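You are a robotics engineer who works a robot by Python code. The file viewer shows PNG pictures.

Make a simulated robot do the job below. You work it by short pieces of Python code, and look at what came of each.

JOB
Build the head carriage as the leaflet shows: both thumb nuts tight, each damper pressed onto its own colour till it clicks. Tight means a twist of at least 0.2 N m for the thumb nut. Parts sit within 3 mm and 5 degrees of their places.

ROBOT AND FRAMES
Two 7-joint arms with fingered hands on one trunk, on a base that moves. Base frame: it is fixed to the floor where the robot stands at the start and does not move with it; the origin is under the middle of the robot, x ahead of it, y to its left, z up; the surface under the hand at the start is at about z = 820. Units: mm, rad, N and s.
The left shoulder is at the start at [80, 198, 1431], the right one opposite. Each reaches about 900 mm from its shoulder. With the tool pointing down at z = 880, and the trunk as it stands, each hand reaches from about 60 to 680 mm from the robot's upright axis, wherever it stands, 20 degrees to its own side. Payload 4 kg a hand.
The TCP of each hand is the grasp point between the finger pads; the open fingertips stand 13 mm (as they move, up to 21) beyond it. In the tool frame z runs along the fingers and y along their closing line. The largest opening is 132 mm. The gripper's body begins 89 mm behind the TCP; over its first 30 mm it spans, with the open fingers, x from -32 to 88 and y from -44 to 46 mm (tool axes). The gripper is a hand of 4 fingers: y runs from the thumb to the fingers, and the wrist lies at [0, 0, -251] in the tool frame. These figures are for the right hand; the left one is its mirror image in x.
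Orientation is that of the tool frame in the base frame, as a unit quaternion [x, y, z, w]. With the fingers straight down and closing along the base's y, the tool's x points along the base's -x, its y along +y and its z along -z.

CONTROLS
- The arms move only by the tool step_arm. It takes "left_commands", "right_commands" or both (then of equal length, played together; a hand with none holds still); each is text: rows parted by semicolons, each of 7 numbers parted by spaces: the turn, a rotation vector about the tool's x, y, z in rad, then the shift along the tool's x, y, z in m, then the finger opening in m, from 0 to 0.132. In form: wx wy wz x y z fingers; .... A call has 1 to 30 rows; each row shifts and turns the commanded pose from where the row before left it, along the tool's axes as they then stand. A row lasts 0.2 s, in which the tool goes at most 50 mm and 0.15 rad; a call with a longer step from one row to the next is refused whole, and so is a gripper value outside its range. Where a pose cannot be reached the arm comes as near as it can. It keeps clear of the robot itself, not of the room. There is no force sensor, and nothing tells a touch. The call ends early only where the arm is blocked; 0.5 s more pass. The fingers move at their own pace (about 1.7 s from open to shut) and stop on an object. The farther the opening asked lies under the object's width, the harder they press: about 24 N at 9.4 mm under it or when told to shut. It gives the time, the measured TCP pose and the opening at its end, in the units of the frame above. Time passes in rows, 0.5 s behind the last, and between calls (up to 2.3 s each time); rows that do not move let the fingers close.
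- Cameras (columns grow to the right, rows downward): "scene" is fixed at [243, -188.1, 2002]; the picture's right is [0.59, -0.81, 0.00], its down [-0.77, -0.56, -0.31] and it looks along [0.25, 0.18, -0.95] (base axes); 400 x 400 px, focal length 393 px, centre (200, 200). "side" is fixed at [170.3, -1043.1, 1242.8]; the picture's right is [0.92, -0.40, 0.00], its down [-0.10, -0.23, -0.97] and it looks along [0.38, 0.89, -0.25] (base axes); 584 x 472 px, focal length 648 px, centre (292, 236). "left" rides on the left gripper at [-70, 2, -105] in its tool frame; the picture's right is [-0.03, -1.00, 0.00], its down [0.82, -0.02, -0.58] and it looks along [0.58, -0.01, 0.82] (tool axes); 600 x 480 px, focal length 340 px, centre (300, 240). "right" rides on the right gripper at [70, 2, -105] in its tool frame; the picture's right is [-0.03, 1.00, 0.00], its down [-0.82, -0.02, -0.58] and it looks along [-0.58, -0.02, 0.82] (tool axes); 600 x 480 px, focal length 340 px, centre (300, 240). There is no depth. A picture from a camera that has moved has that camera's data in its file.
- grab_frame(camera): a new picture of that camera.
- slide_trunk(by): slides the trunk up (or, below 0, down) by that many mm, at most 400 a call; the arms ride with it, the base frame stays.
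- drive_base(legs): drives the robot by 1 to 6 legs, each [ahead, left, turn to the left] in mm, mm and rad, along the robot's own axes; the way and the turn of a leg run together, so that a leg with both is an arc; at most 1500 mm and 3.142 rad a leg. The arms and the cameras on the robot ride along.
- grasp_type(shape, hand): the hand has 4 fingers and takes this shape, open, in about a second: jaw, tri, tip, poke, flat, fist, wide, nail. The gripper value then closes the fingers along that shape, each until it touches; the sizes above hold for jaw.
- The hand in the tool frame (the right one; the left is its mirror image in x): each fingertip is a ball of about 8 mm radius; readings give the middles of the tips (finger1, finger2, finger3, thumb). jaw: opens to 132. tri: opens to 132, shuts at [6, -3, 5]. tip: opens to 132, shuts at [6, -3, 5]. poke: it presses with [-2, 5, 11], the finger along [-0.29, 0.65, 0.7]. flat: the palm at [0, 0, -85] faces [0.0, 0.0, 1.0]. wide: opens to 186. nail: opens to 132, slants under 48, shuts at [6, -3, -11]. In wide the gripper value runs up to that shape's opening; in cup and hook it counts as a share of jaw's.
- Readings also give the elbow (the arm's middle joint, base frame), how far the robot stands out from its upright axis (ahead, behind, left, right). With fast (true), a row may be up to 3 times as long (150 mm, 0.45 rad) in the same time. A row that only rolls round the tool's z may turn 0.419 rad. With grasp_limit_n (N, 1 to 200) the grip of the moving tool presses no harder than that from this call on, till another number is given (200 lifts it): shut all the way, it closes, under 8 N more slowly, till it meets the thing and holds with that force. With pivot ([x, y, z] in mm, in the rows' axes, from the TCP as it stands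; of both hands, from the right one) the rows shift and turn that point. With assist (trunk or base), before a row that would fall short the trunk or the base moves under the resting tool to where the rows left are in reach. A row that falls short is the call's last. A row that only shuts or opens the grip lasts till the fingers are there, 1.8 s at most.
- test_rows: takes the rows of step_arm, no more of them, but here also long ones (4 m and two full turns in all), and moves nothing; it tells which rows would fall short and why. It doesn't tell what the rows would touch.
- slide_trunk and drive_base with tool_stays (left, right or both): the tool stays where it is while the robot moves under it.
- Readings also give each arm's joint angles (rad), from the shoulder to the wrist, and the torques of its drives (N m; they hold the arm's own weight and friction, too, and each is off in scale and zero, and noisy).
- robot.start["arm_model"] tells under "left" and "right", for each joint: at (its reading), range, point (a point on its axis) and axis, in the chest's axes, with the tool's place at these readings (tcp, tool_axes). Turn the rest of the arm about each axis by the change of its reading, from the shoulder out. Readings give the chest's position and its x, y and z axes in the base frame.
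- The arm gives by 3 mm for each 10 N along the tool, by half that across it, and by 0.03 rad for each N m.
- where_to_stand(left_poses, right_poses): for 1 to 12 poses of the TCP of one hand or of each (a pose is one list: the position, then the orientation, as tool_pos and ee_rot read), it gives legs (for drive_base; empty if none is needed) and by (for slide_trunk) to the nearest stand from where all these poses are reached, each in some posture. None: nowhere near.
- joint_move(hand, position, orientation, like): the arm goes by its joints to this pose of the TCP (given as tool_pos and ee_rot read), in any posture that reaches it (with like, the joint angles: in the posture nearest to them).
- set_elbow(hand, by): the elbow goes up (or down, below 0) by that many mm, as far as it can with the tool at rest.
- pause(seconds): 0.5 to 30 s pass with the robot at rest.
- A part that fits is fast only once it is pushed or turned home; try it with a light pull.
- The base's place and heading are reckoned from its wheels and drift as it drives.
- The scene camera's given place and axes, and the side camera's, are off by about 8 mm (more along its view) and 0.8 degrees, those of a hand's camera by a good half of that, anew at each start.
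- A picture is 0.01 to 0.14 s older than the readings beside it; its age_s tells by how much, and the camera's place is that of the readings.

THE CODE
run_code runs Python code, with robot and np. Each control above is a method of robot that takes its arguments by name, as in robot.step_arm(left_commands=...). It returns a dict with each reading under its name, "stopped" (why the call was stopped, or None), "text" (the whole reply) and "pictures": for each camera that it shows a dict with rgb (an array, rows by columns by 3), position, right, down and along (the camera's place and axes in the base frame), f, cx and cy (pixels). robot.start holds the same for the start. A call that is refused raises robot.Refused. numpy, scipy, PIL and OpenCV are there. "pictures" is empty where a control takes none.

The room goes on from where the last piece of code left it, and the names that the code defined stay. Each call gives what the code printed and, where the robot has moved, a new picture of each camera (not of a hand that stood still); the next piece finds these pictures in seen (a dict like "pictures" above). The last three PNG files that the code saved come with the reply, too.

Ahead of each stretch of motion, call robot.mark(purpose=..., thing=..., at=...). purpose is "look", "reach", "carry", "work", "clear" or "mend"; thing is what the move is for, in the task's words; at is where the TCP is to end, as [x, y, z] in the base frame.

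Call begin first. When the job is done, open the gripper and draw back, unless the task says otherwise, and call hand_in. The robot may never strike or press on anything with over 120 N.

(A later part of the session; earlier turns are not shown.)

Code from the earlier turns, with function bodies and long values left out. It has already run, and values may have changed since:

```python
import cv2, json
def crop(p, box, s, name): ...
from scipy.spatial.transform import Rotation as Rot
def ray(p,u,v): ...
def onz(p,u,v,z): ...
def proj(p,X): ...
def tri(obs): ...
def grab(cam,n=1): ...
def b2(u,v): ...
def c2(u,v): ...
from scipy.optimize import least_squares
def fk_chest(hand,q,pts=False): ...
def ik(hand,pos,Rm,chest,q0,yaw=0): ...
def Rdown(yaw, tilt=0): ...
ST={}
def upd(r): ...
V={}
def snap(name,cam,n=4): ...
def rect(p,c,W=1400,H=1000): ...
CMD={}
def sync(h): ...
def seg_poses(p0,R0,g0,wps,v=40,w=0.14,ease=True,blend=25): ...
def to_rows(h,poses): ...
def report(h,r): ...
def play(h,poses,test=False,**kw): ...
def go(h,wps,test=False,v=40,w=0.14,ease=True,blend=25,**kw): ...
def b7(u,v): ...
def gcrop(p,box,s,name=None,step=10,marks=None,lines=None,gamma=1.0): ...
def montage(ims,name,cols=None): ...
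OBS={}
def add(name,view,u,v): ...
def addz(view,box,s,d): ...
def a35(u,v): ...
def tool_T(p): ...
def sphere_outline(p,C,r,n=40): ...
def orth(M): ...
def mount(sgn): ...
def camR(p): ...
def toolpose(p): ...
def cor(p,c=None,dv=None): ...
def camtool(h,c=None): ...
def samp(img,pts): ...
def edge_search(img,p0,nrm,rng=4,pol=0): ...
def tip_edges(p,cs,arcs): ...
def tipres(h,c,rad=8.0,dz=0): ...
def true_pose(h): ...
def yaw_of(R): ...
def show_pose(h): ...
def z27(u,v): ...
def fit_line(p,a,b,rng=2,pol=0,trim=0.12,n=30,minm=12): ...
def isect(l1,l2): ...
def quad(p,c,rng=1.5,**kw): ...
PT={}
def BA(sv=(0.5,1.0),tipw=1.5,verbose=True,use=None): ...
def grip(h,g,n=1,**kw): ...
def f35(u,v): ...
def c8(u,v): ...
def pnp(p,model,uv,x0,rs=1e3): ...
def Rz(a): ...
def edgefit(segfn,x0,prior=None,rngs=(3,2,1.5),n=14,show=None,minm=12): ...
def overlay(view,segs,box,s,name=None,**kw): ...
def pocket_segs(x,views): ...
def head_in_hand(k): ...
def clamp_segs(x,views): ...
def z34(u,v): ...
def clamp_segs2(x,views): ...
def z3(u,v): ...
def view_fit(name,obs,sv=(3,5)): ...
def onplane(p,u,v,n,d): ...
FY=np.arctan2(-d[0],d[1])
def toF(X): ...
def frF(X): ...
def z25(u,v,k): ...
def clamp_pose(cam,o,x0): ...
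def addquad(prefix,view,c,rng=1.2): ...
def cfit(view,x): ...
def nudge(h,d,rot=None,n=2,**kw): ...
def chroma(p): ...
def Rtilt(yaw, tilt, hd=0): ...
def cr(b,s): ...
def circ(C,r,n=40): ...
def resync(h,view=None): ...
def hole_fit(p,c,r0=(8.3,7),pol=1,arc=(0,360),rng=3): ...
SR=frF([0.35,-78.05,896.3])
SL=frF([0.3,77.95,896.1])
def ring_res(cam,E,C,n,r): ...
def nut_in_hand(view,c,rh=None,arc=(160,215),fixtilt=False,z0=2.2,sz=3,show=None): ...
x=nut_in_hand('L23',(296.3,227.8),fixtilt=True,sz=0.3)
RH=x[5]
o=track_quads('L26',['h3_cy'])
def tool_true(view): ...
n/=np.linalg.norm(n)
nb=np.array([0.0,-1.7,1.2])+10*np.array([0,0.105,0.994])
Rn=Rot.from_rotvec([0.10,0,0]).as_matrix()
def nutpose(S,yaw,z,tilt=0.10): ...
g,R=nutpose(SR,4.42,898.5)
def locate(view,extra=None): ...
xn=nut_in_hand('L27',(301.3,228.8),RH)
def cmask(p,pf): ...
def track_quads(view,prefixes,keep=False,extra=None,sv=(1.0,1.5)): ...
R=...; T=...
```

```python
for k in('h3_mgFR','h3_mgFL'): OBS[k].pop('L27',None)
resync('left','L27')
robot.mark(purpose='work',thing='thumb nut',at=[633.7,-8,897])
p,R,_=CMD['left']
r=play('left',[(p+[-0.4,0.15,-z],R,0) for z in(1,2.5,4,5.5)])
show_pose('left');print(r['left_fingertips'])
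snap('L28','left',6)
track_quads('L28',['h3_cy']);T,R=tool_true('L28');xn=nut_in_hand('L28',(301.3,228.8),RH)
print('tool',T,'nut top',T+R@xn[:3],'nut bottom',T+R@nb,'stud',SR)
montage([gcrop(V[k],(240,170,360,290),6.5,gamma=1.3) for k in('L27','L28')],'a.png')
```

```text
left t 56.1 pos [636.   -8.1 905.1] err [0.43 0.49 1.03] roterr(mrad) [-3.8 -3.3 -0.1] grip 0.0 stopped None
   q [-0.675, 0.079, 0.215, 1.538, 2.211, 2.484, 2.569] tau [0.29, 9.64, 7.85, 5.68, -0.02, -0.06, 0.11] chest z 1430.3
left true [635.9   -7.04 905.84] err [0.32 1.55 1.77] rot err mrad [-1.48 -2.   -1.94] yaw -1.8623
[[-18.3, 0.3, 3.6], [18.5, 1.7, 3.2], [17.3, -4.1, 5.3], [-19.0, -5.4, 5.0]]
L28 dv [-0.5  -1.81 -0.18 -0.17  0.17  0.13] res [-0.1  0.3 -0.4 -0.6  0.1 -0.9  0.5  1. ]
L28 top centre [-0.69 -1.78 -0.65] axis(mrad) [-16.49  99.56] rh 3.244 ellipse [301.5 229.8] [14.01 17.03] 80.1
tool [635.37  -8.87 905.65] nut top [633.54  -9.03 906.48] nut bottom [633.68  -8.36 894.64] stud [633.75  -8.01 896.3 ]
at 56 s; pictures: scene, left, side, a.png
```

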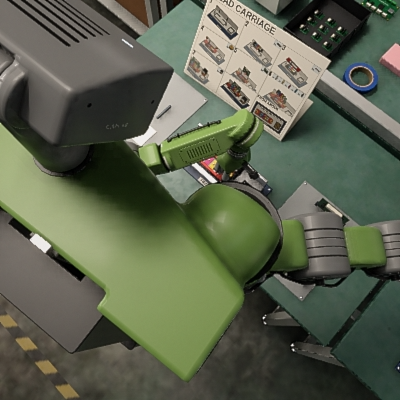

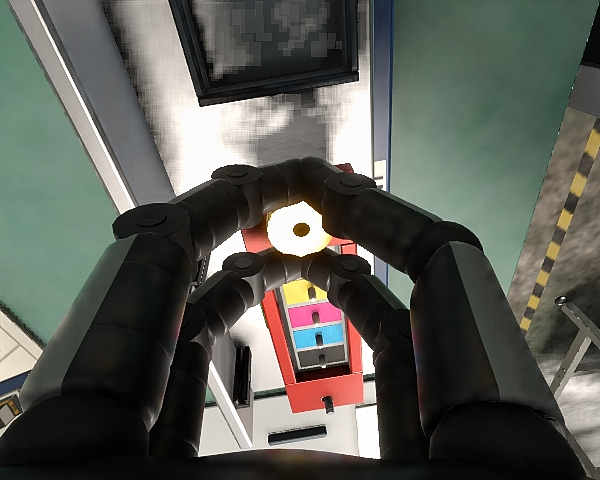

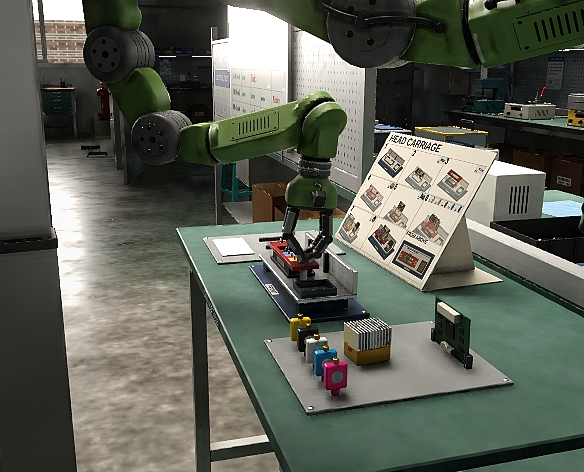

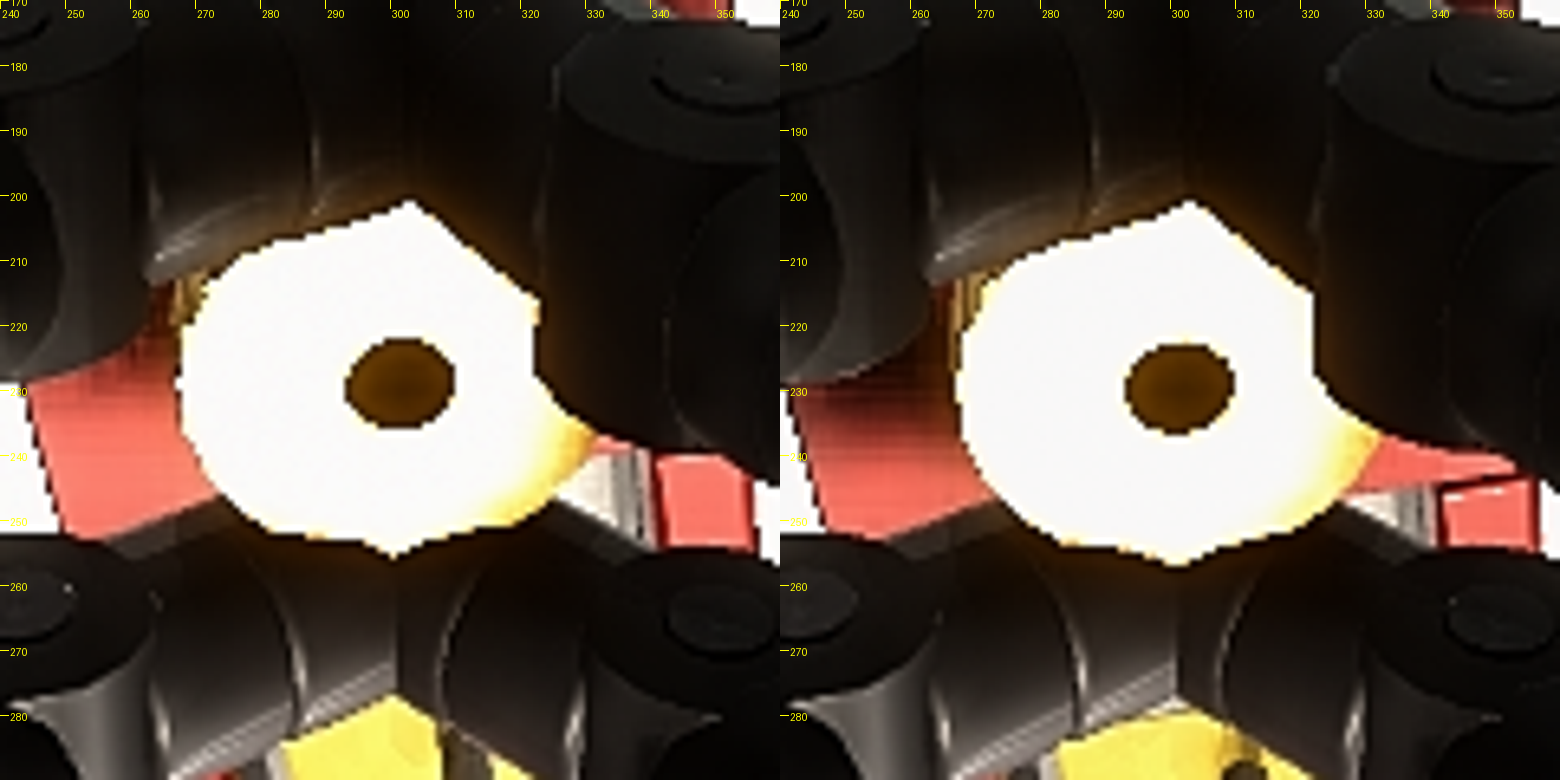

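```python
def cone(h,C,ang,dz,step=0.145,untilt=0.0):
    p,R,g=CMD[h];n=int(np.ceil(abs(ang)/step))+1
    w=np.ones(n);w[0]=w[-1]=0.5;s=np.cumsum(w)/w.sum();ps=[]
    b=R.T@(C-p)
    for t in s:
        Rt=Rz(ang*t)@R@Rot.from_rotvec([-untilt*t,0,0]).as_matrix()
        ps.append((C+[0,0,dz*t]-Rt@b,Rt,g))
    return ps
p,R,_=CMD['left'];C=p+R@(nb-[0,0.5,5])
r=play('left',cone('left',C,-3.05,-0.8))
show_pose('left');print(r['left_fingertips'])
snap('L29','left',6)
xn=nut_in_hand('L29',(301.3,229.8),RH,arc=None)
T,R=tool_true('L29');print('tool',T,'nut top',T+R@xn[:3])
gcrop(V['L29'],(150,0,450,400),3,'a.png',step=20)
gcrop(snap('D4','side',6),(270,215,340,285),13,'b.png',gamma=0.7)
```

```text
left t 61.1 pos [633.8  -8.1 905.1] err [ 1.66 -0.38  1.83] roterr(mrad) [-1.1  1.6 -2.1] grip 0.0 stopped None
   q [-0.738, -0.215, 0.513, 1.518, 2.351, 2.14, -0.209] tau [0.91, 8.22, 9.05, 6.48, -0.83, -0.56, 0.0] chest z 1429.9
left true [632.43  -7.87 904.42] err [ 0.29 -0.15  1.15] rot err mrad [-1.24  0.31 -2.55] yaw 1.3705
[[-18.3, 0.3, 3.6], [18.5, 1.7, 3.2], [17.3, -4.1, 5.3], [-18.6, -3.6, 5.4]]
L29 top centre [-1.55 -1.74 -2.69] axis(mrad) [2312.96 -288.39] rh 3.245 ellipse [301.4 231. ] [14.31 17.43] 81.2
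tool [632.43  -7.87 904.42] nut top [634.16  -6.64 907.27]
at 61 s; pictures: scene, left, side, a.png, b.png
```

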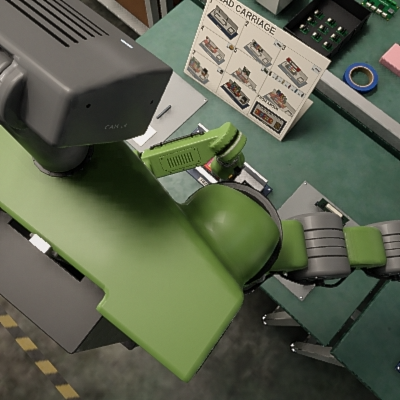

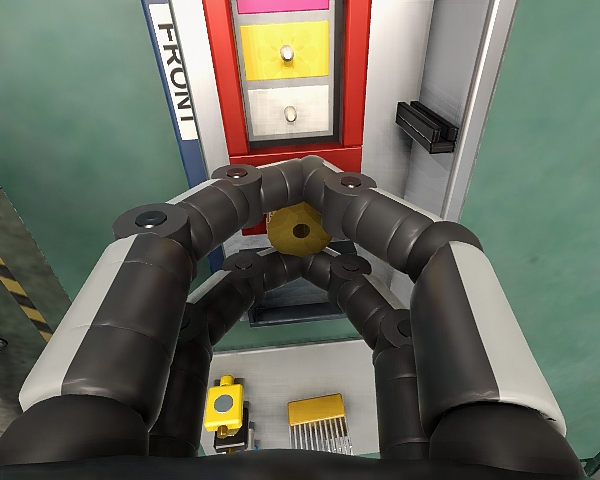

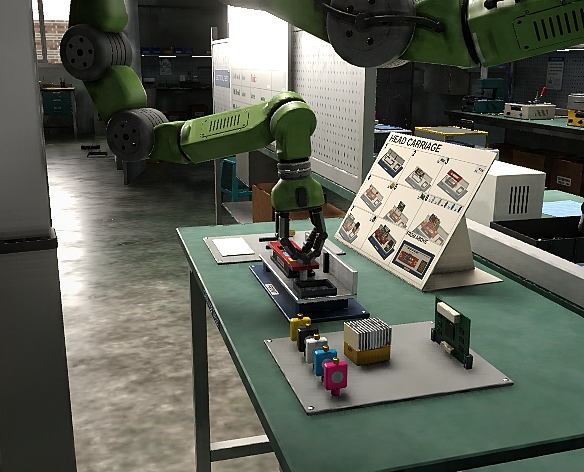

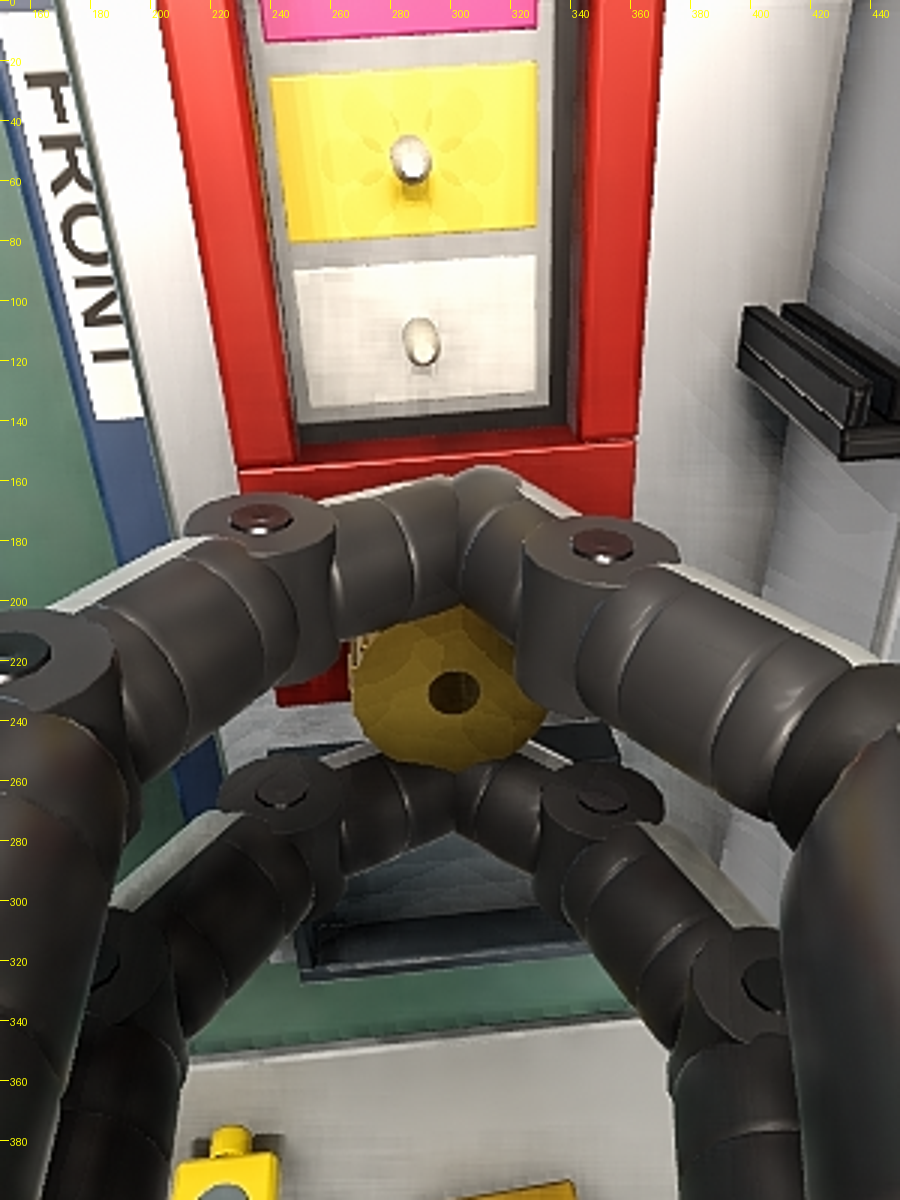

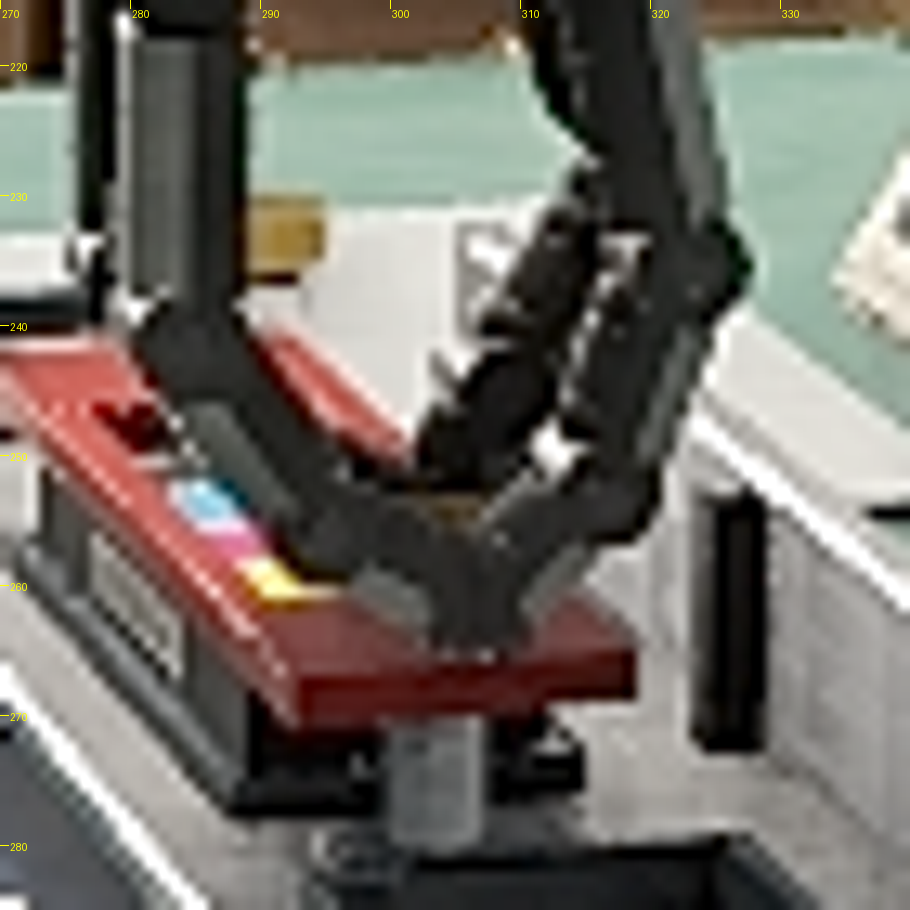

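```python
def nut_z(view,c,S):
    p=V[view];E=hole_fit(p,c);el=cv2.fitEllipse(E.astype(np.float32));E=hole_fit(p,el[0],rng=2);el=cv2.fitEllipse(E.astype(np.float32))
    o,d=ray(cor(p),*el[0]);t=((S[:2]-o[:2])@d[:2])/(d[:2]@d[:2]);X=o+t*d
    print(view,'nut top z %.2f'%X[2],'lateral miss',(X[:2]-S[:2]).round(2),'ellipse',np.round(el[0],1),np.round(el[1],2),round(el[2],1));return X[2]
track_quads('L29',['h3_ye'],True)
nut_z('L28',(301.4,230),SR);nut_z('L29',(301.4,231),SR)
T,R=tool_true('L29');print(T,T-CMD['left'][0])
p,R,_=CMD['left'];C=p+R@np.array([0,-1.5,4])
print(C)
r=play('left',cone('left',C,-2.65,-0.7,untilt=0.10))
show_pose('left');print(r['left_fingertips'])
snap('L30','left',6)
nut_z('L30',(301.4,231),SR)
gcrop(V['L30'],(150,100,450,340),4,'a.png',step=20)
```

```text
L29 dv [-0.38 -0.17 -0.67 -0.02  0.09 -0.01] res [ 0.   0.3  0.3 -0.4 -0.4 -1.2  0.   1.1]
L28 nut top z 904.86 lateral miss [-0.1   0.01] ellipse [301.5 229.7] [14.01 17.02] 81.1
L29 nut top z 904.90 lateral miss [-0.01  0.  ] ellipse [301.4 231. ] [14.35 17.45] 81.3
[632.04  -8.05 903.75] [-0.1  -0.32  0.48]
[634.    -8.1  899.45]
left t 65.5 pos [636.8  -6.9 904.4] err [1.35 0.77 1.66] roterr(mrad) [-8.9  5.9 -9.7] grip 0.0 stopped None
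   q [-0.691, -0.284, 0.82, 1.196, 2.409, 2.147, -2.904] tau [0.56, 7.98, 9.38, 6.1, -0.23, 0.02, 0.06] chest z 1430.2
left true [635.21  -5.84 904.06] err [-0.24  1.83  1.32] rot err mrad [-7.    5.9  -8.32] yaw -1.2856
[[-18.3, 0.3, 3.6], [18.0, 1.0, 3.0], [18.4, -5.5, 5.5], [-18.5, -5.4, 4.7]]
L30 nut top z 906.53 lateral miss [0.16 0.05] ellipse [301.8 230.3] [14.25 17.09] 91.3
at 65 s; pictures: scene, left, side, a.png
```

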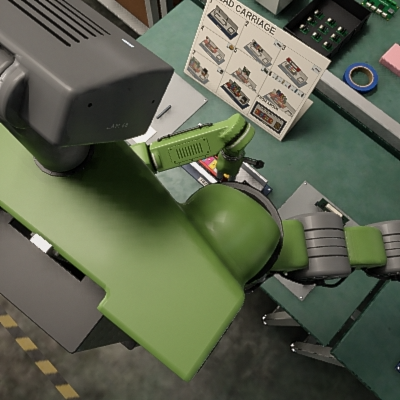

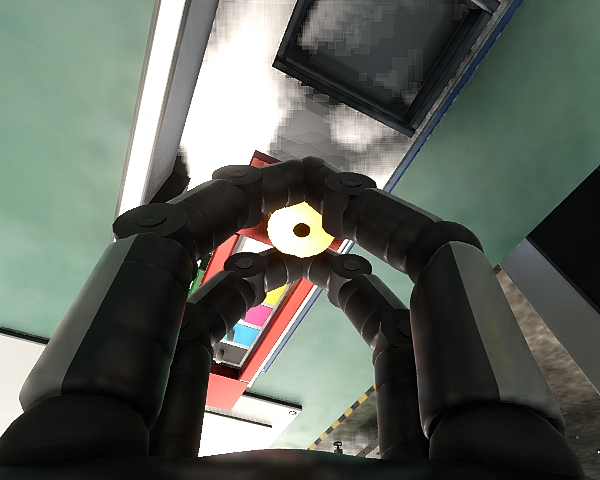

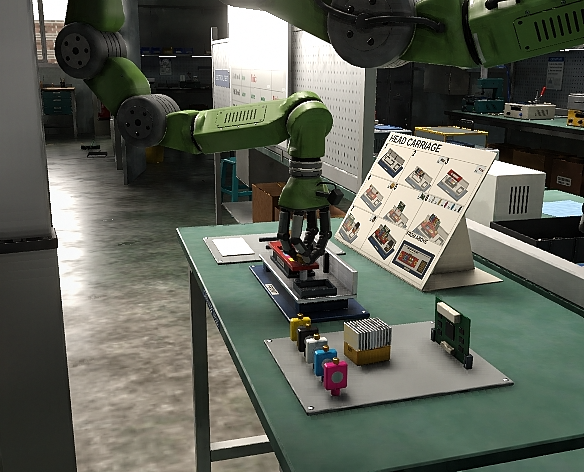

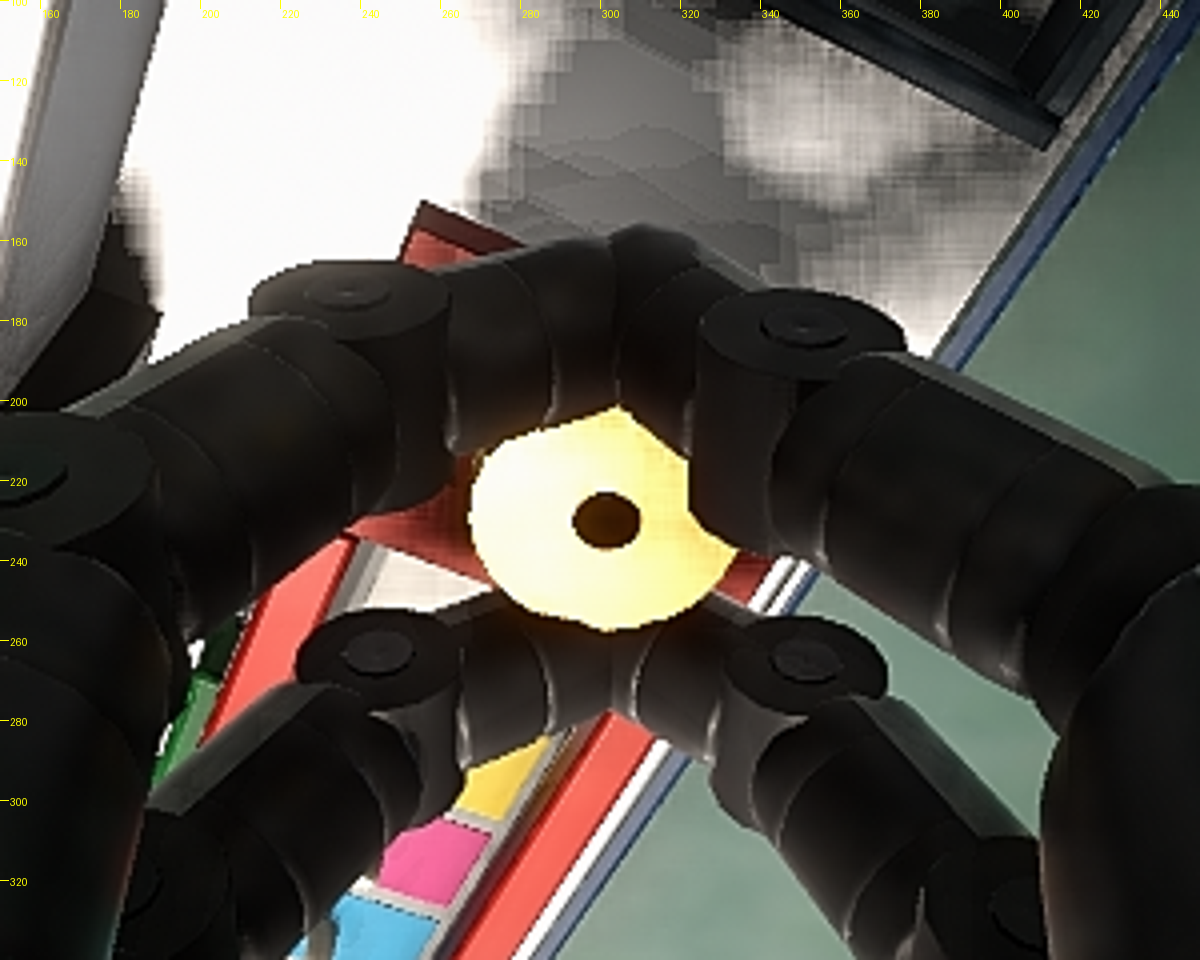

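```python
p,R,_=CMD['left']
r=play('left',[(p+[0,0,z],R,0) for z in(2,4.2)])
show_pose('left')
snap('L31','left',6)
nut_z('L31',(301.4,230),SR)
montage([gcrop(V[k],b,8,gamma=0.6) for k,b in [('L26',(195,70,245,110)),('L26',(335,55,385,95)),('L28',(180,75,230,115)),('L28',(335,55,385,95)),('L30',(255,45,305,85)),('L30',(390,110,440,150)),('L31',(255,45,305,85)),('L31',(390,110,440,150)),('L30',(270,395,320,435)),('L31',(270,395,320,435)),('L30',(190,380,250,420)),('L31',(190,380,250,420))]],'a.png',4)
```

```text
left t 66.2 pos [635.4  -6.7 905.5] err [-0.05  0.97 -1.44] roterr(mrad) [-4.9  7.9 -4.2] grip 0.0 stopped None
   q [-0.693, -0.29, 0.829, 1.197, 2.402, 2.157, -2.908] tau [0.43, 8.27, 11.51, 7.89, -0.53, 0.43, 0.06] chest z 1430.5
left true [634.77  -6.96 905.74] err [-0.68  0.71 -1.2 ] rot err mrad [-5.84  6.18 -6.56] yaw -1.2838
L31 nut top z 905.26 lateral miss [-0.49 -0.17] ellipse [301.5 228.1] [14.17 17.02] 90.0
at 66 s; pictures: scene, side, a.png
```

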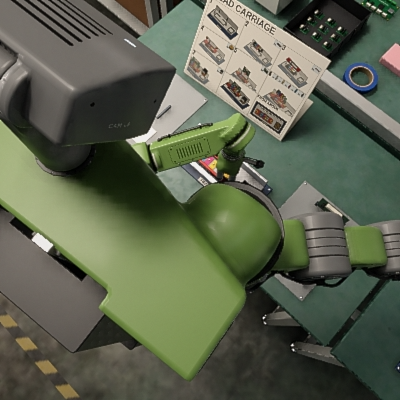

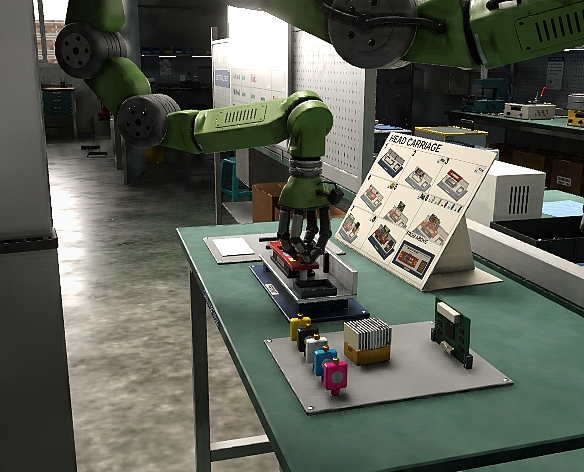

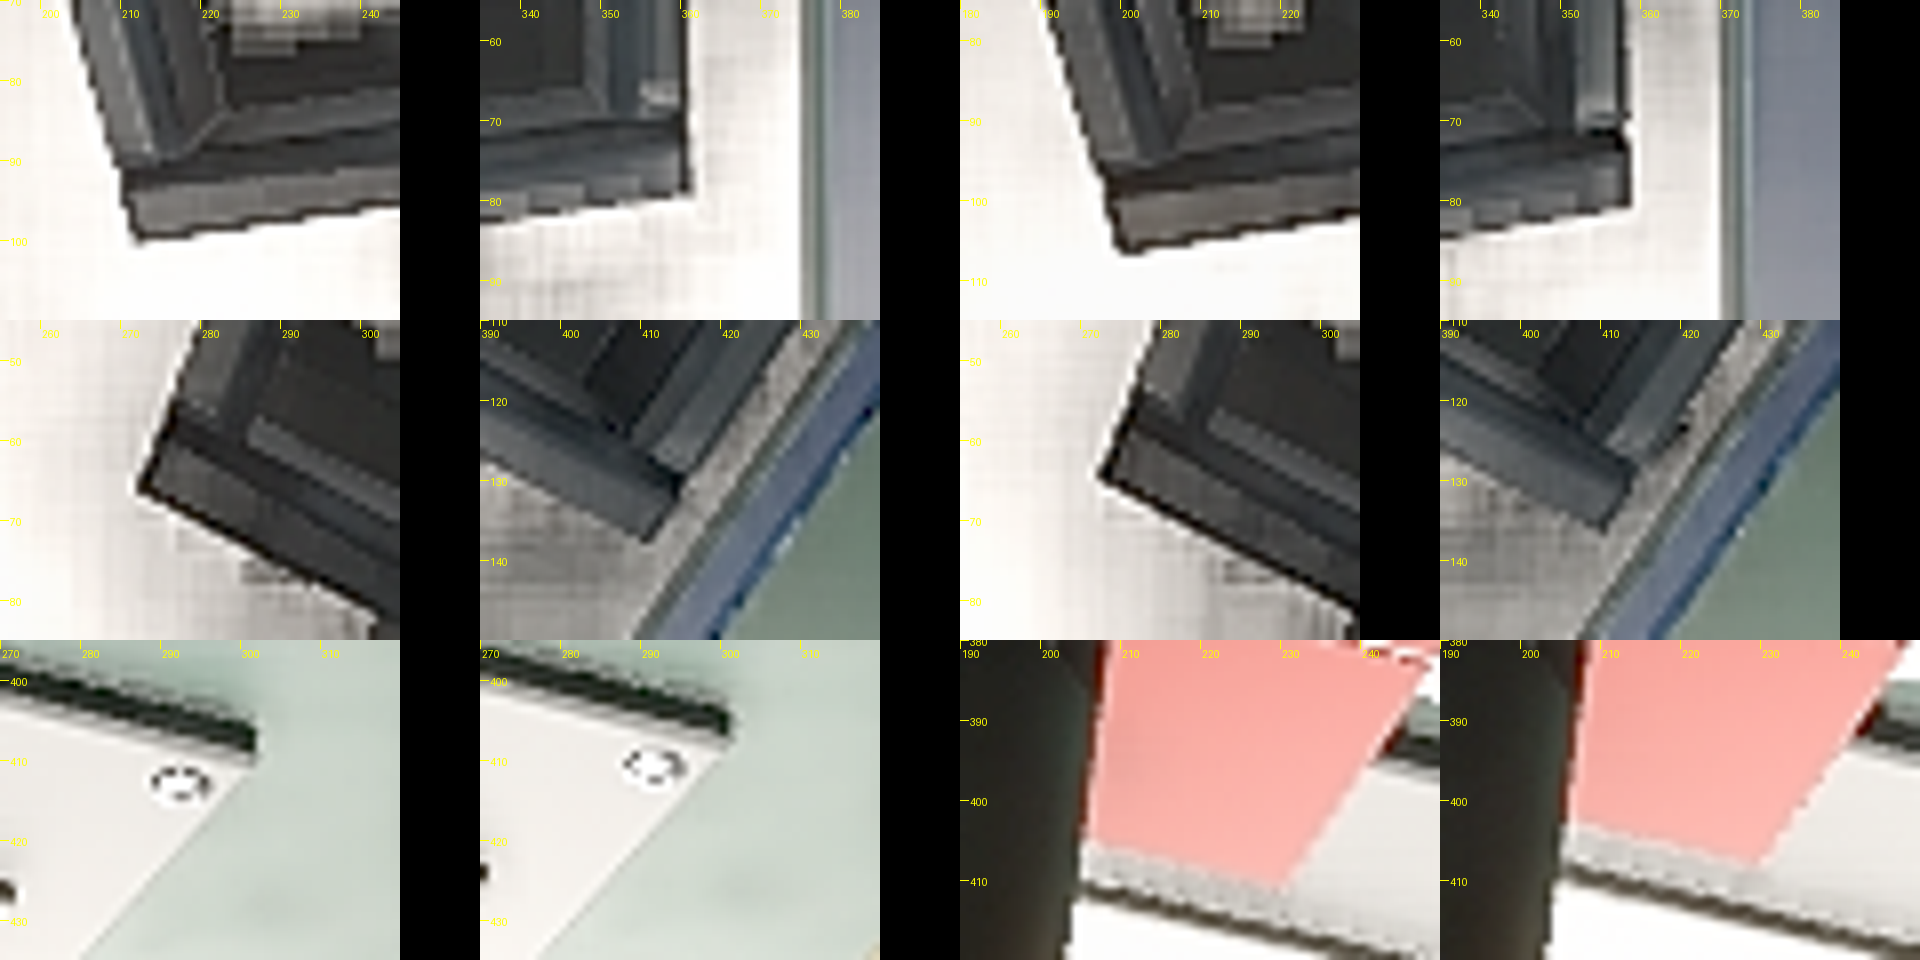

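```python
for k,(a,b) in {'L26':((211.6,100.5),(361.6,79.6)),'L28':((199.4,107.1),(359,80.9)),'L30':((271.7,66.5),(411.2,137.9)),'L31':((271.8,65.0),(411,136.7))}.items():
    add('lp_BL',k,*a);add('lp_FL',k,*b)
add('trL_screwFR','L30',292.6,412.9);add('trL_screwFR','L31',291.7,410.8);add('cl2_FL','L30',230.2,411);add('cl2_FL','L31',229.8,408.4);add('cl2_FL','L26',362.7,395.3)
track_quads('L28',['h3_cy'],True)
print(tri([(cor(V[a]),*b) for a,b in OBS['lp_BL'].items()]))
import time
t0=time.time();BA(sv=(0.7,1.4));print(time.time()-t0)
for k in['lp_BL','lp_FL','studL','studR']:print(k,toF(PT[k]))
for k in('L28','L29','L30','L31'): nut_z(k,(301.4,230),SR);print(tool_true(k)[0])
```

```text
L28 dv [-0.5  -1.81 -0.18 -0.17  0.17  0.13] res [-0.1  0.3 -0.4 -0.6  0.1 -0.9  0.5  1. ]
(array([660.35, -53.61, 869.93]), [array([1. , 2.5]), array([0.6, 1.4]), array([ 1.2, -4. ]), array([-0.3, -0.6])])
left [  1.9    0.32  -4.49   2.07  -4.32 -10.88] +- [0.33 0.53 0.68 1.54 1.65 1.16]
right [ 0.88  0.69  1.24  2.38  0.06 -4.54] +- [0.78 0.79 0.75 4.84 4.51 2.25]
scene [ 4.93  6.69  0.16 -3.87 -2.56 -1.91] +- [5.28 5.65 3.57 4.42 4.12 2.08]
side [ -2.49  -2.17 -11.14  -7.93  -1.96  -2.57] +- [2.53 3.22 4.74 2.34 1.82 4.19]
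tip [ 8.34 -0.13] cost 81.52618609954153
L0 22 rms 0.25 [-0.55  0.71 -0.26  0.92  0.25 -0.22] []
L1 17 rms 0.19 [ 0.32 -0.02  0.31 -0.35  0.07  0.18] []
S0 14 rms 0.18 None []
L10 13 rms 0.35 [-0.26  0.18  0.43 -0.2   0.34  0.4 ] []
L11 10 rms 0.23 [ 0.64 -0.09 -0.83  0.46 -0.87  0.25] []
L2 13 rms 0.10 [-0.06 -0.62  1.13 -0.3   0.09  0.15] []
L9 20 rms 0.36 [-0.28  0.59 -0.05  1.06  0.12 -0.11] [('h3_yeFR', [0.1, -1.4])]
L3 12 rms 0.08 [ 0.67  0.19 -0.19  0.16 -0.34 -0.77] []
L5 3 rms 0.21 [ 0.2  -0.39 -1.   -0.45 -0.19 -0.69] []
D0 11 rms 0.14 None []
L30 4 rms 0.12 [-0.01 -0.91  0.4  -0.5   0.07 -0.8 ] []
L31 4 rms 0.13 [ 0.31  0.29 -0.15  0.65 -0.07 -0.07] []
L16 17 rms 0.19 [ 0.4   0.32  0.21  0.06 -0.05  0.07] []
L14 2 rms 0.02 [-0.02  0.12 -0.16  0.2  -0.08 -0.07] []
L6 3 rms 0.08 [-0.12  0.02 -0.02  0.03  0.09  0.14] []
L26 8 rms 0.14 [ 0.47  0.38 -0.38  0.1  -0.39  0.51] []
L27 7 rms 0.18 [-0.82 -0.    0.2   0.11  0.27  1.07] []
L20 13 rms 0.13 [ 0.04 -0.29  0.35 -0.29 -0.03 -0.2 ] []
L19 13 rms 0.18 [ 0.71  0.77  0.37 -0.33 -0.09  0.72] []
L15 2 rms 0.08 [-0.72 -0.35 -0.02 -0.05  0.27 -0.52] []
L22 4 rms 0.11 [ 0.19 -0.26  0.06 -0.34 -0.16  0.45] []
L17 12 rms 0.16 [ 0.15 -0.38  0.19 -0.18 -0.14 -0.31] []
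L28 6 rms 0.12 [-0.27 -0.79  0.   -0.34  0.13  0.24] []
L29 4 rms 0.18 [-0.19  0.23 -0.3   0.15  0.08 -0.1 ] []
L21 1 rms 0.10 [-0.91  0.34 -0.35  0.2   0.85  0.34] []
23.29892897605896
lp_BL [  32.42 -119.75  870.37]
lp_FL [ -31.8  -119.62  870.33]
studL [  0.6   78.21 896.54]
studR [  0.59 -77.22 896.91]
L28 nut top z 906.25 lateral miss [ 0. -0.] ellipse [301.5 229.7] [14.01 17.02] 81.1
[635.59  -7.86 905.82]
L29 nut top z 904.35 lateral miss [ 0.17 -0.  ] ellipse [301.4 231. ] [14.34 17.45] 81.3
[632.23  -7.63 904.11]
L30 nut top z 905.21 lateral miss [-0.07 -0.03] ellipse [301.8 230.3] [14.25 17.09] 91.3
[635.25  -6.79 904.43]
L31 nut top z 905.23 lateral miss [-0.07 -0.03] ellipse [301.5 228.1] [14.17 17.02] 90.0
[635.09  -6.6  905.64]
at 66 s; pictures: none, as the robot has not moved
```

```python
SR=frF([0.55,-77.5,896.6]);SL=frF([0.55,78.15,896.5])
def roll_rows(ang,g,dz=0.0,n=None,mx=0.415):
    n=n or int(np.ceil(abs(ang)/mx));return ['0 0 %.5f 0 0 %.6f %.4f'%(ang/n,dz/n/1000,g/1000)]*n
def raw(h,rows,**kw):
    r=upd(robot.step_arm(**{h+'_commands':';'.join(rows)},**kw))
    p,R,g=CMD[h]
    for row in rows:
        v=np.array(row.split(),float);p=p+R@v[3:6]*1000;R=R@Rot.from_rotvec(v[:3]).as_matrix();g=v[6]*1000
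    CMD[h]=[p,R,g]
    if r['stopped']: print('STOPPED',r['text']);sync(h)
    report(h,r);return r
def grow(g): return ['0 0 0 0 0 0 %.4f'%(g/1000)]
# the free-air offset between command and true pose was about zero at the last resync; keep the command frame
p,R,_=CMD['left'];print(p,R)
yw=yaw_of(R)
rows=grow(18)+to_rows('left',[(np.array([SR[0],SR[1],906.2]),Rdown(yw),18)])
try:
    r=raw('left',rows+roll_rows(-5.75,18))
except robot.Refused as e: print('refused',e)
show_pose('left');print(r['left_fingertips'])
snap('L32','left',5)
gcrop(V['L32'],(150,40,450,420),3,'a.png',step=20)
```

```text
[635.45  -7.67 906.94] [[-0.29  0.96 -0.  ]
 [ 0.96  0.29  0.  ]
 [ 0.   -0.   -1.  ]]
left t 70.5 pos [634.3  -6.3 908.3] err [0.28 1.18 2.1 ] roterr(mrad) [-0.9  4.4  1.5] grip 19.7 stopped None
   q [-0.698, 0.007, 0.213, 1.644, 2.253, 2.377, 2.712] tau [0.47, 9.76, 8.73, 6.84, 0.17, -0.07, 0.11] chest z 1430.1
left true [634.67  -5.81 908.24] err [0.65 1.67 2.04] rot err mrad [ 0.34  5.46 -0.26] yaw -1.8107
[[-18.4, 16.4, 4.6], [17.8, 16.3, 5.2], [17.1, -16.5, 4.5], [-18.7, -17.0, 4.6]]
at 70 s; pictures: scene, left, side, a.png
```

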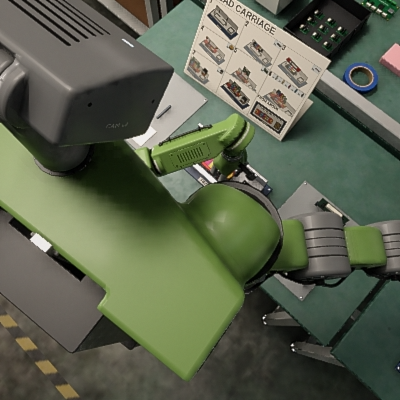

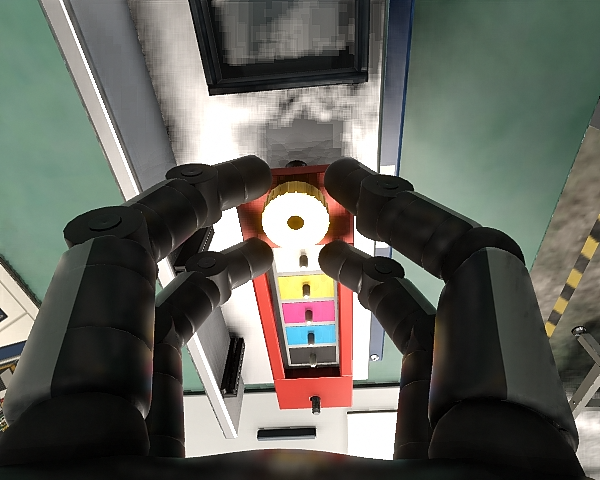

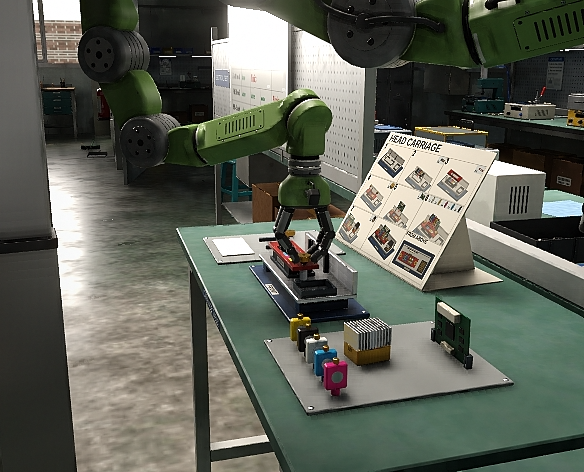

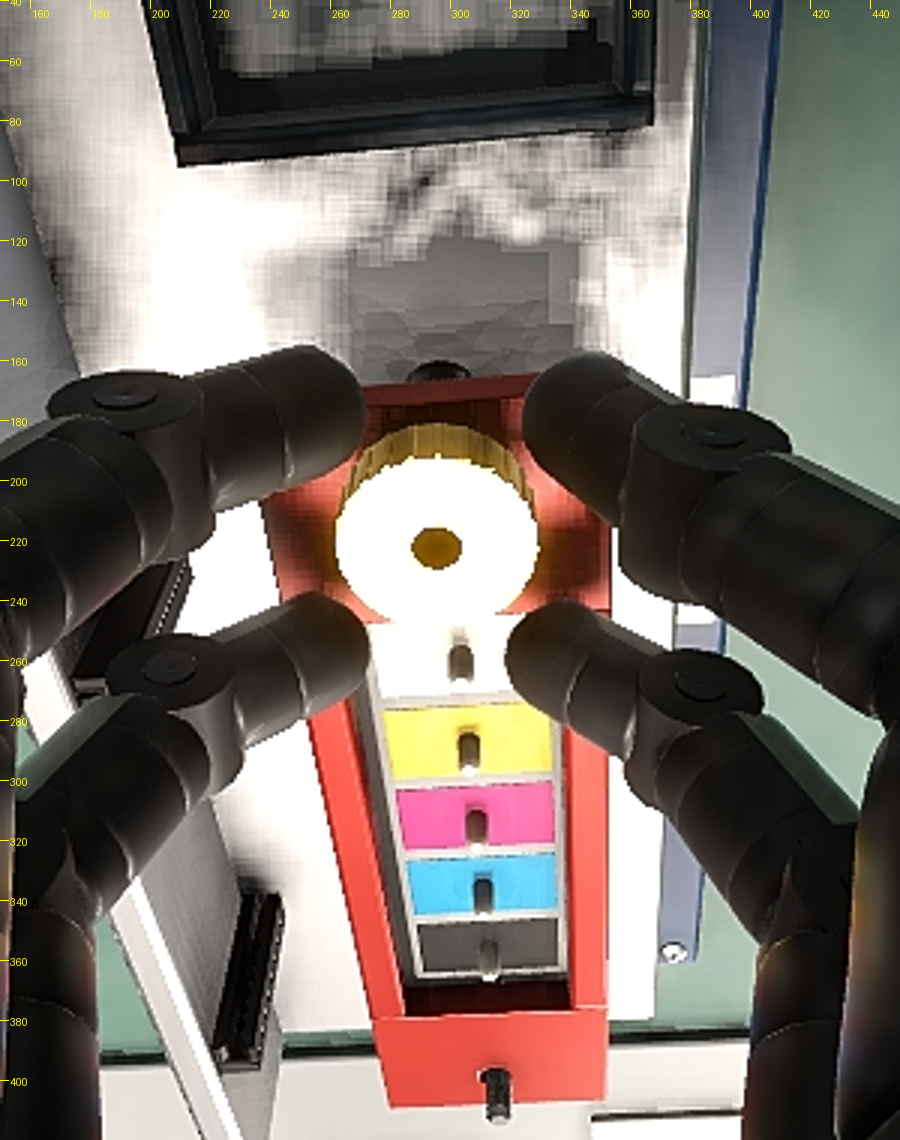

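```python
def lamp_corners(view):
    c=cor(V[view]);A,B=PT['lp_BL'],PT['lp_FL'];dy=Rz(FY)@[0,-14,0]
    a,b,a2,b2_=proj(c,np.array([A,B,A+dy,B+dy]))
    p=dict(V[view]);p['rgb']=V[view]['rgb'].astype(float).mean(2,keepdims=True)
    l=fit_line(p,a,b,4,pol=1);l1=fit_line(p,a2,a,4,pol=1);l2=fit_line(p,b,b2_,4,pol=1)
    return {'lp_BL':isect(l,l1),'lp_FL':isect(l,l2)}
def measR(name):
    snap(name,'left',4)
    track_quads(name,['h3_cy','h3_mg'],extra=lamp_corners(name))
    T,R=tool_true(name);return T,R
track_quads('L32',['h3_cy','h3_mg'],extra=lamp_corners('L32'))
T,R=tool_true('L32');nz=nut_z('L32',(295.6,222.8),SR);print(T,T-CMD['left'][0])
d=np.array([SR[0],SR[1],nz+1.0])-T;print(d)
p,Rc,_=CMD['left']
rows=to_rows('left',[(p+d,Rc,10)])+grow(2)
try:
    r=raw('left',rows+roll_rows(5.7,2,dz=0.9))
except robot.Refused as e:
    print('refused',e);r=raw('left',rows+roll_rows(5.7,2))
show_pose('left');print(r['left_fingertips'])
snap('L33','left',4)
gcrop(V['L33'],(150,40,450,420),3,'a.png',step=20)
```

```text
L32 dv [-0.93 -0.47  0.2  -0.18  0.27  0.68] res [-0.  -0.  -0.1 -0.2  0.5 -0.1 -0.1  0.2  0.  -0.2  0.1 -0.1  0.2 -0.2 -0.1  0.9 -0.2  0.1  0.  -0.1]
L32 nut top z 904.45 lateral miss [-0.07  0.02] ellipse [295.6 222.7] [14.02 16.85] 94.5
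[633.66  -6.29 908.43] [-0.35  1.2   2.23]
[ 0.36 -1.2  -2.98]
left t 74.8 pos [634.4  -8.6 903.5] err [0.03 0.08 1.17] roterr(mrad) [-2.6  6.7 -8.1] grip 0.0 stopped None
   q [-0.7, -0.269, 0.789, 1.222, 2.391, 2.168, -2.861] tau [1.14, 9.22, 11.15, 7.21, -0.51, -0.76, 0.02] chest z 1428.6
left true [633.1   -7.59 903.36] err [-1.27  1.1   1.03] rot err mrad [ -1.15   5.25 -10.06] yaw -1.2373
[[-17.7, 4.5, 3.9], [18.8, 2.9, 2.6], [18.8, -2.6, 5.3], [-19.6, -1.6, 3.6]]
at 75 s; pictures: scene, left, side, a.png
```

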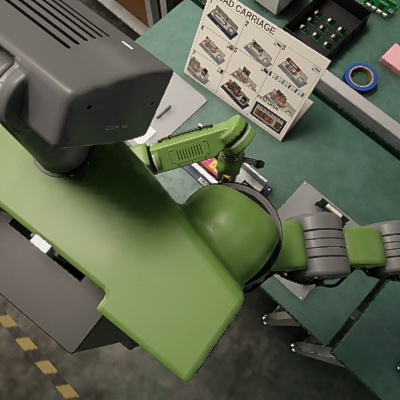

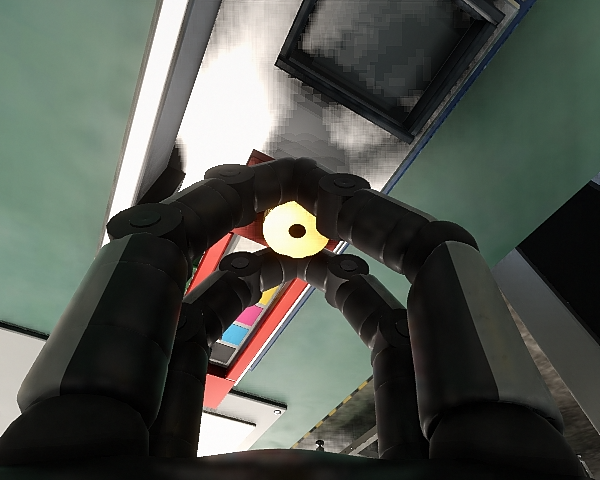

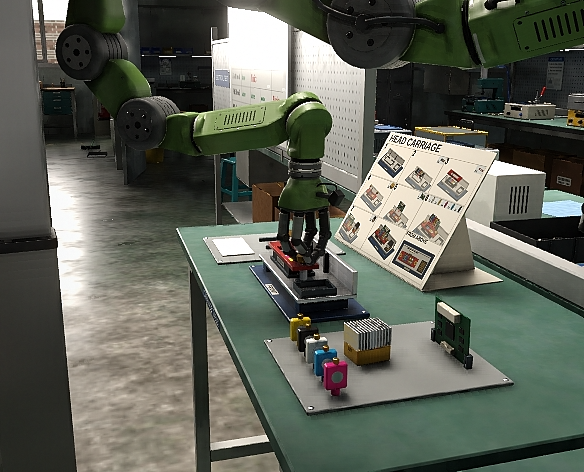

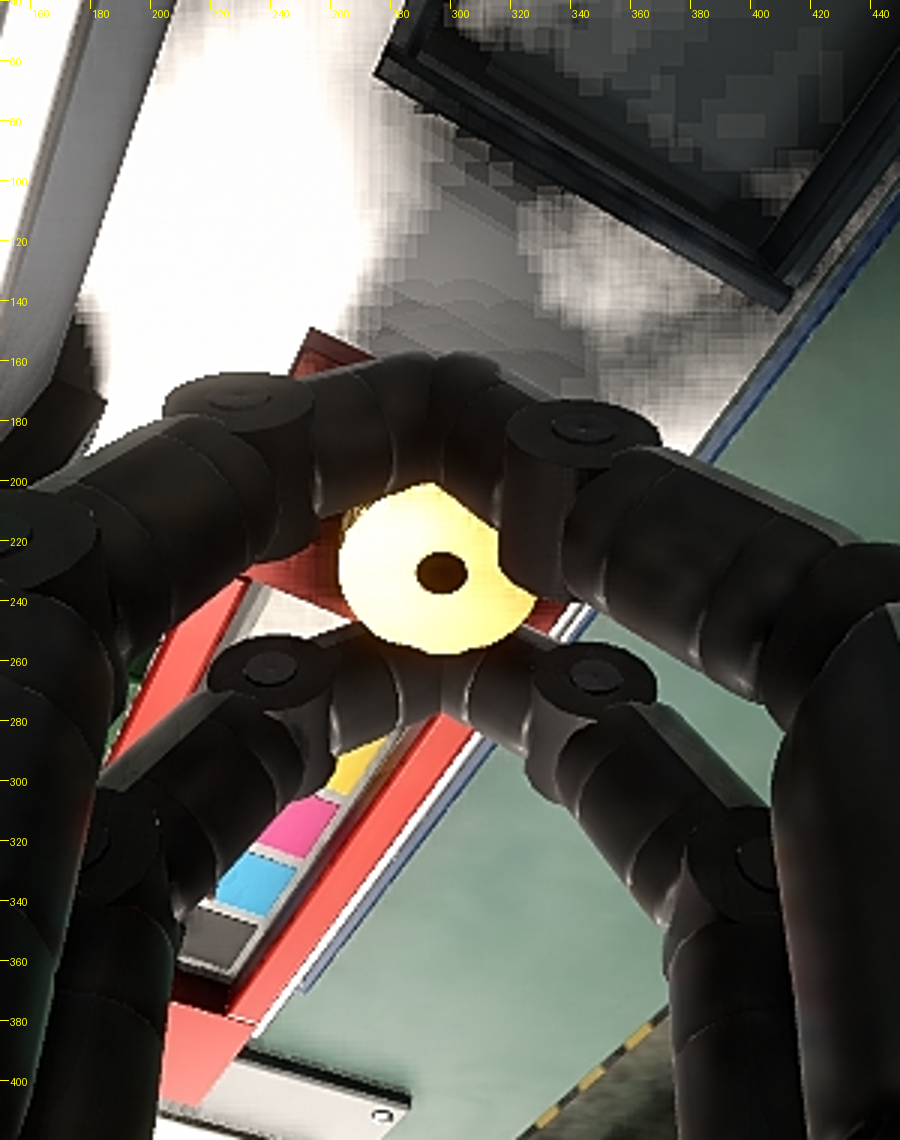

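```python
import io,contextlib
HIST=[]
def quiet(f,*a,**k):
    with contextlib.redirect_stdout(io.StringIO()): return f(*a,**k)
def windback(meas,S,name):
    q7=ST['left_joint angles'][6]
    r=quiet(raw,'left',grow(18)+roll_rows(-5.78,18))
    if r['stopped']: print(r['text']);raise RuntimeError('stopped')
    T,R=quiet(meas,name)
    c=proj(cor(V[name]),np.array([S[0],S[1],NZ[0]-0.9]))
    nz=nut_z(name,c,S);NZ[0]=nz
    print('  back: tool',T,'q7',r['left_joint angles'][6],'tau',r['left_joint torques'][4:])
    return T,nz
def stroke(S,T,nz,ang=None):
    zt=max(nz+1.0,900.3);dz=min(0.9,zt-900.0)
    d=np.array([S[0],S[1],zt])-T;assert np.abs(d).max()<4
    d[:2]*=0.6
    p,Rc,_=CMD['left']
    ang=ang or 5.78
    r=quiet(raw,'left',to_rows('left',[(p+d,Rc,8)])+grow(0)+roll_rows(ang,0,dz=dz))
    if r['stopped']: print(r['text']);raise RuntimeError('stopped')
    print('  turn: t',r['clock'],'pos',r['left_tool_pos'],'q7',r['left_joint angles'][6],'tau',r['left_joint torques'])
NZ=[904.45]
for i in range(2):
    T,nz=windback(measR,SR,'NR%d'%i);stroke(SR,T,nz)
T,nz=windback(measR,SR,'NR2')
gcrop(V['NR2'],(150,40,450,420),3,'a.png',step=20)
```

```text
NR0 nut top z 903.76 lateral miss [-0.07  0.01] ellipse [297.6 230.9] [14.17 17.06] 91.3
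  back: tool [634.27  -7.25 903.19] q7 2.803 tau [0.07, -0.05, 0.05]
  turn: t 83.7 pos [634.3, -7.3, 903.4] q7 -2.847 tau [0.16, 10.19, 11.77, 7.62, -0.02, -0.35, 0.06]
NR1 nut top z 903.22 lateral miss [-0.02  0.  ] ellipse [298.6 228.8] [12.58 17.67] 92.0
  back: tool [634.69  -7.22 904.  ] q7 2.805 tau [0.01, 0.07, 0.07]
  turn: t 92.1 pos [633.2, -8.4, 902.8] q7 -2.861 tau [0.42, 10.14, 11.69, 8.01, 0.01, -0.48, 0.08]
NR2 nut top z 902.63 lateral miss [-0.05  0.01] ellipse [299.6 230.1] [12.12 17.64] 91.5
  back: tool [634.99  -7.8  903.33] q7 2.813 tau [0.05, -0.01, 0.09]
at 96 s; pictures: scene, left, side, a.png
```

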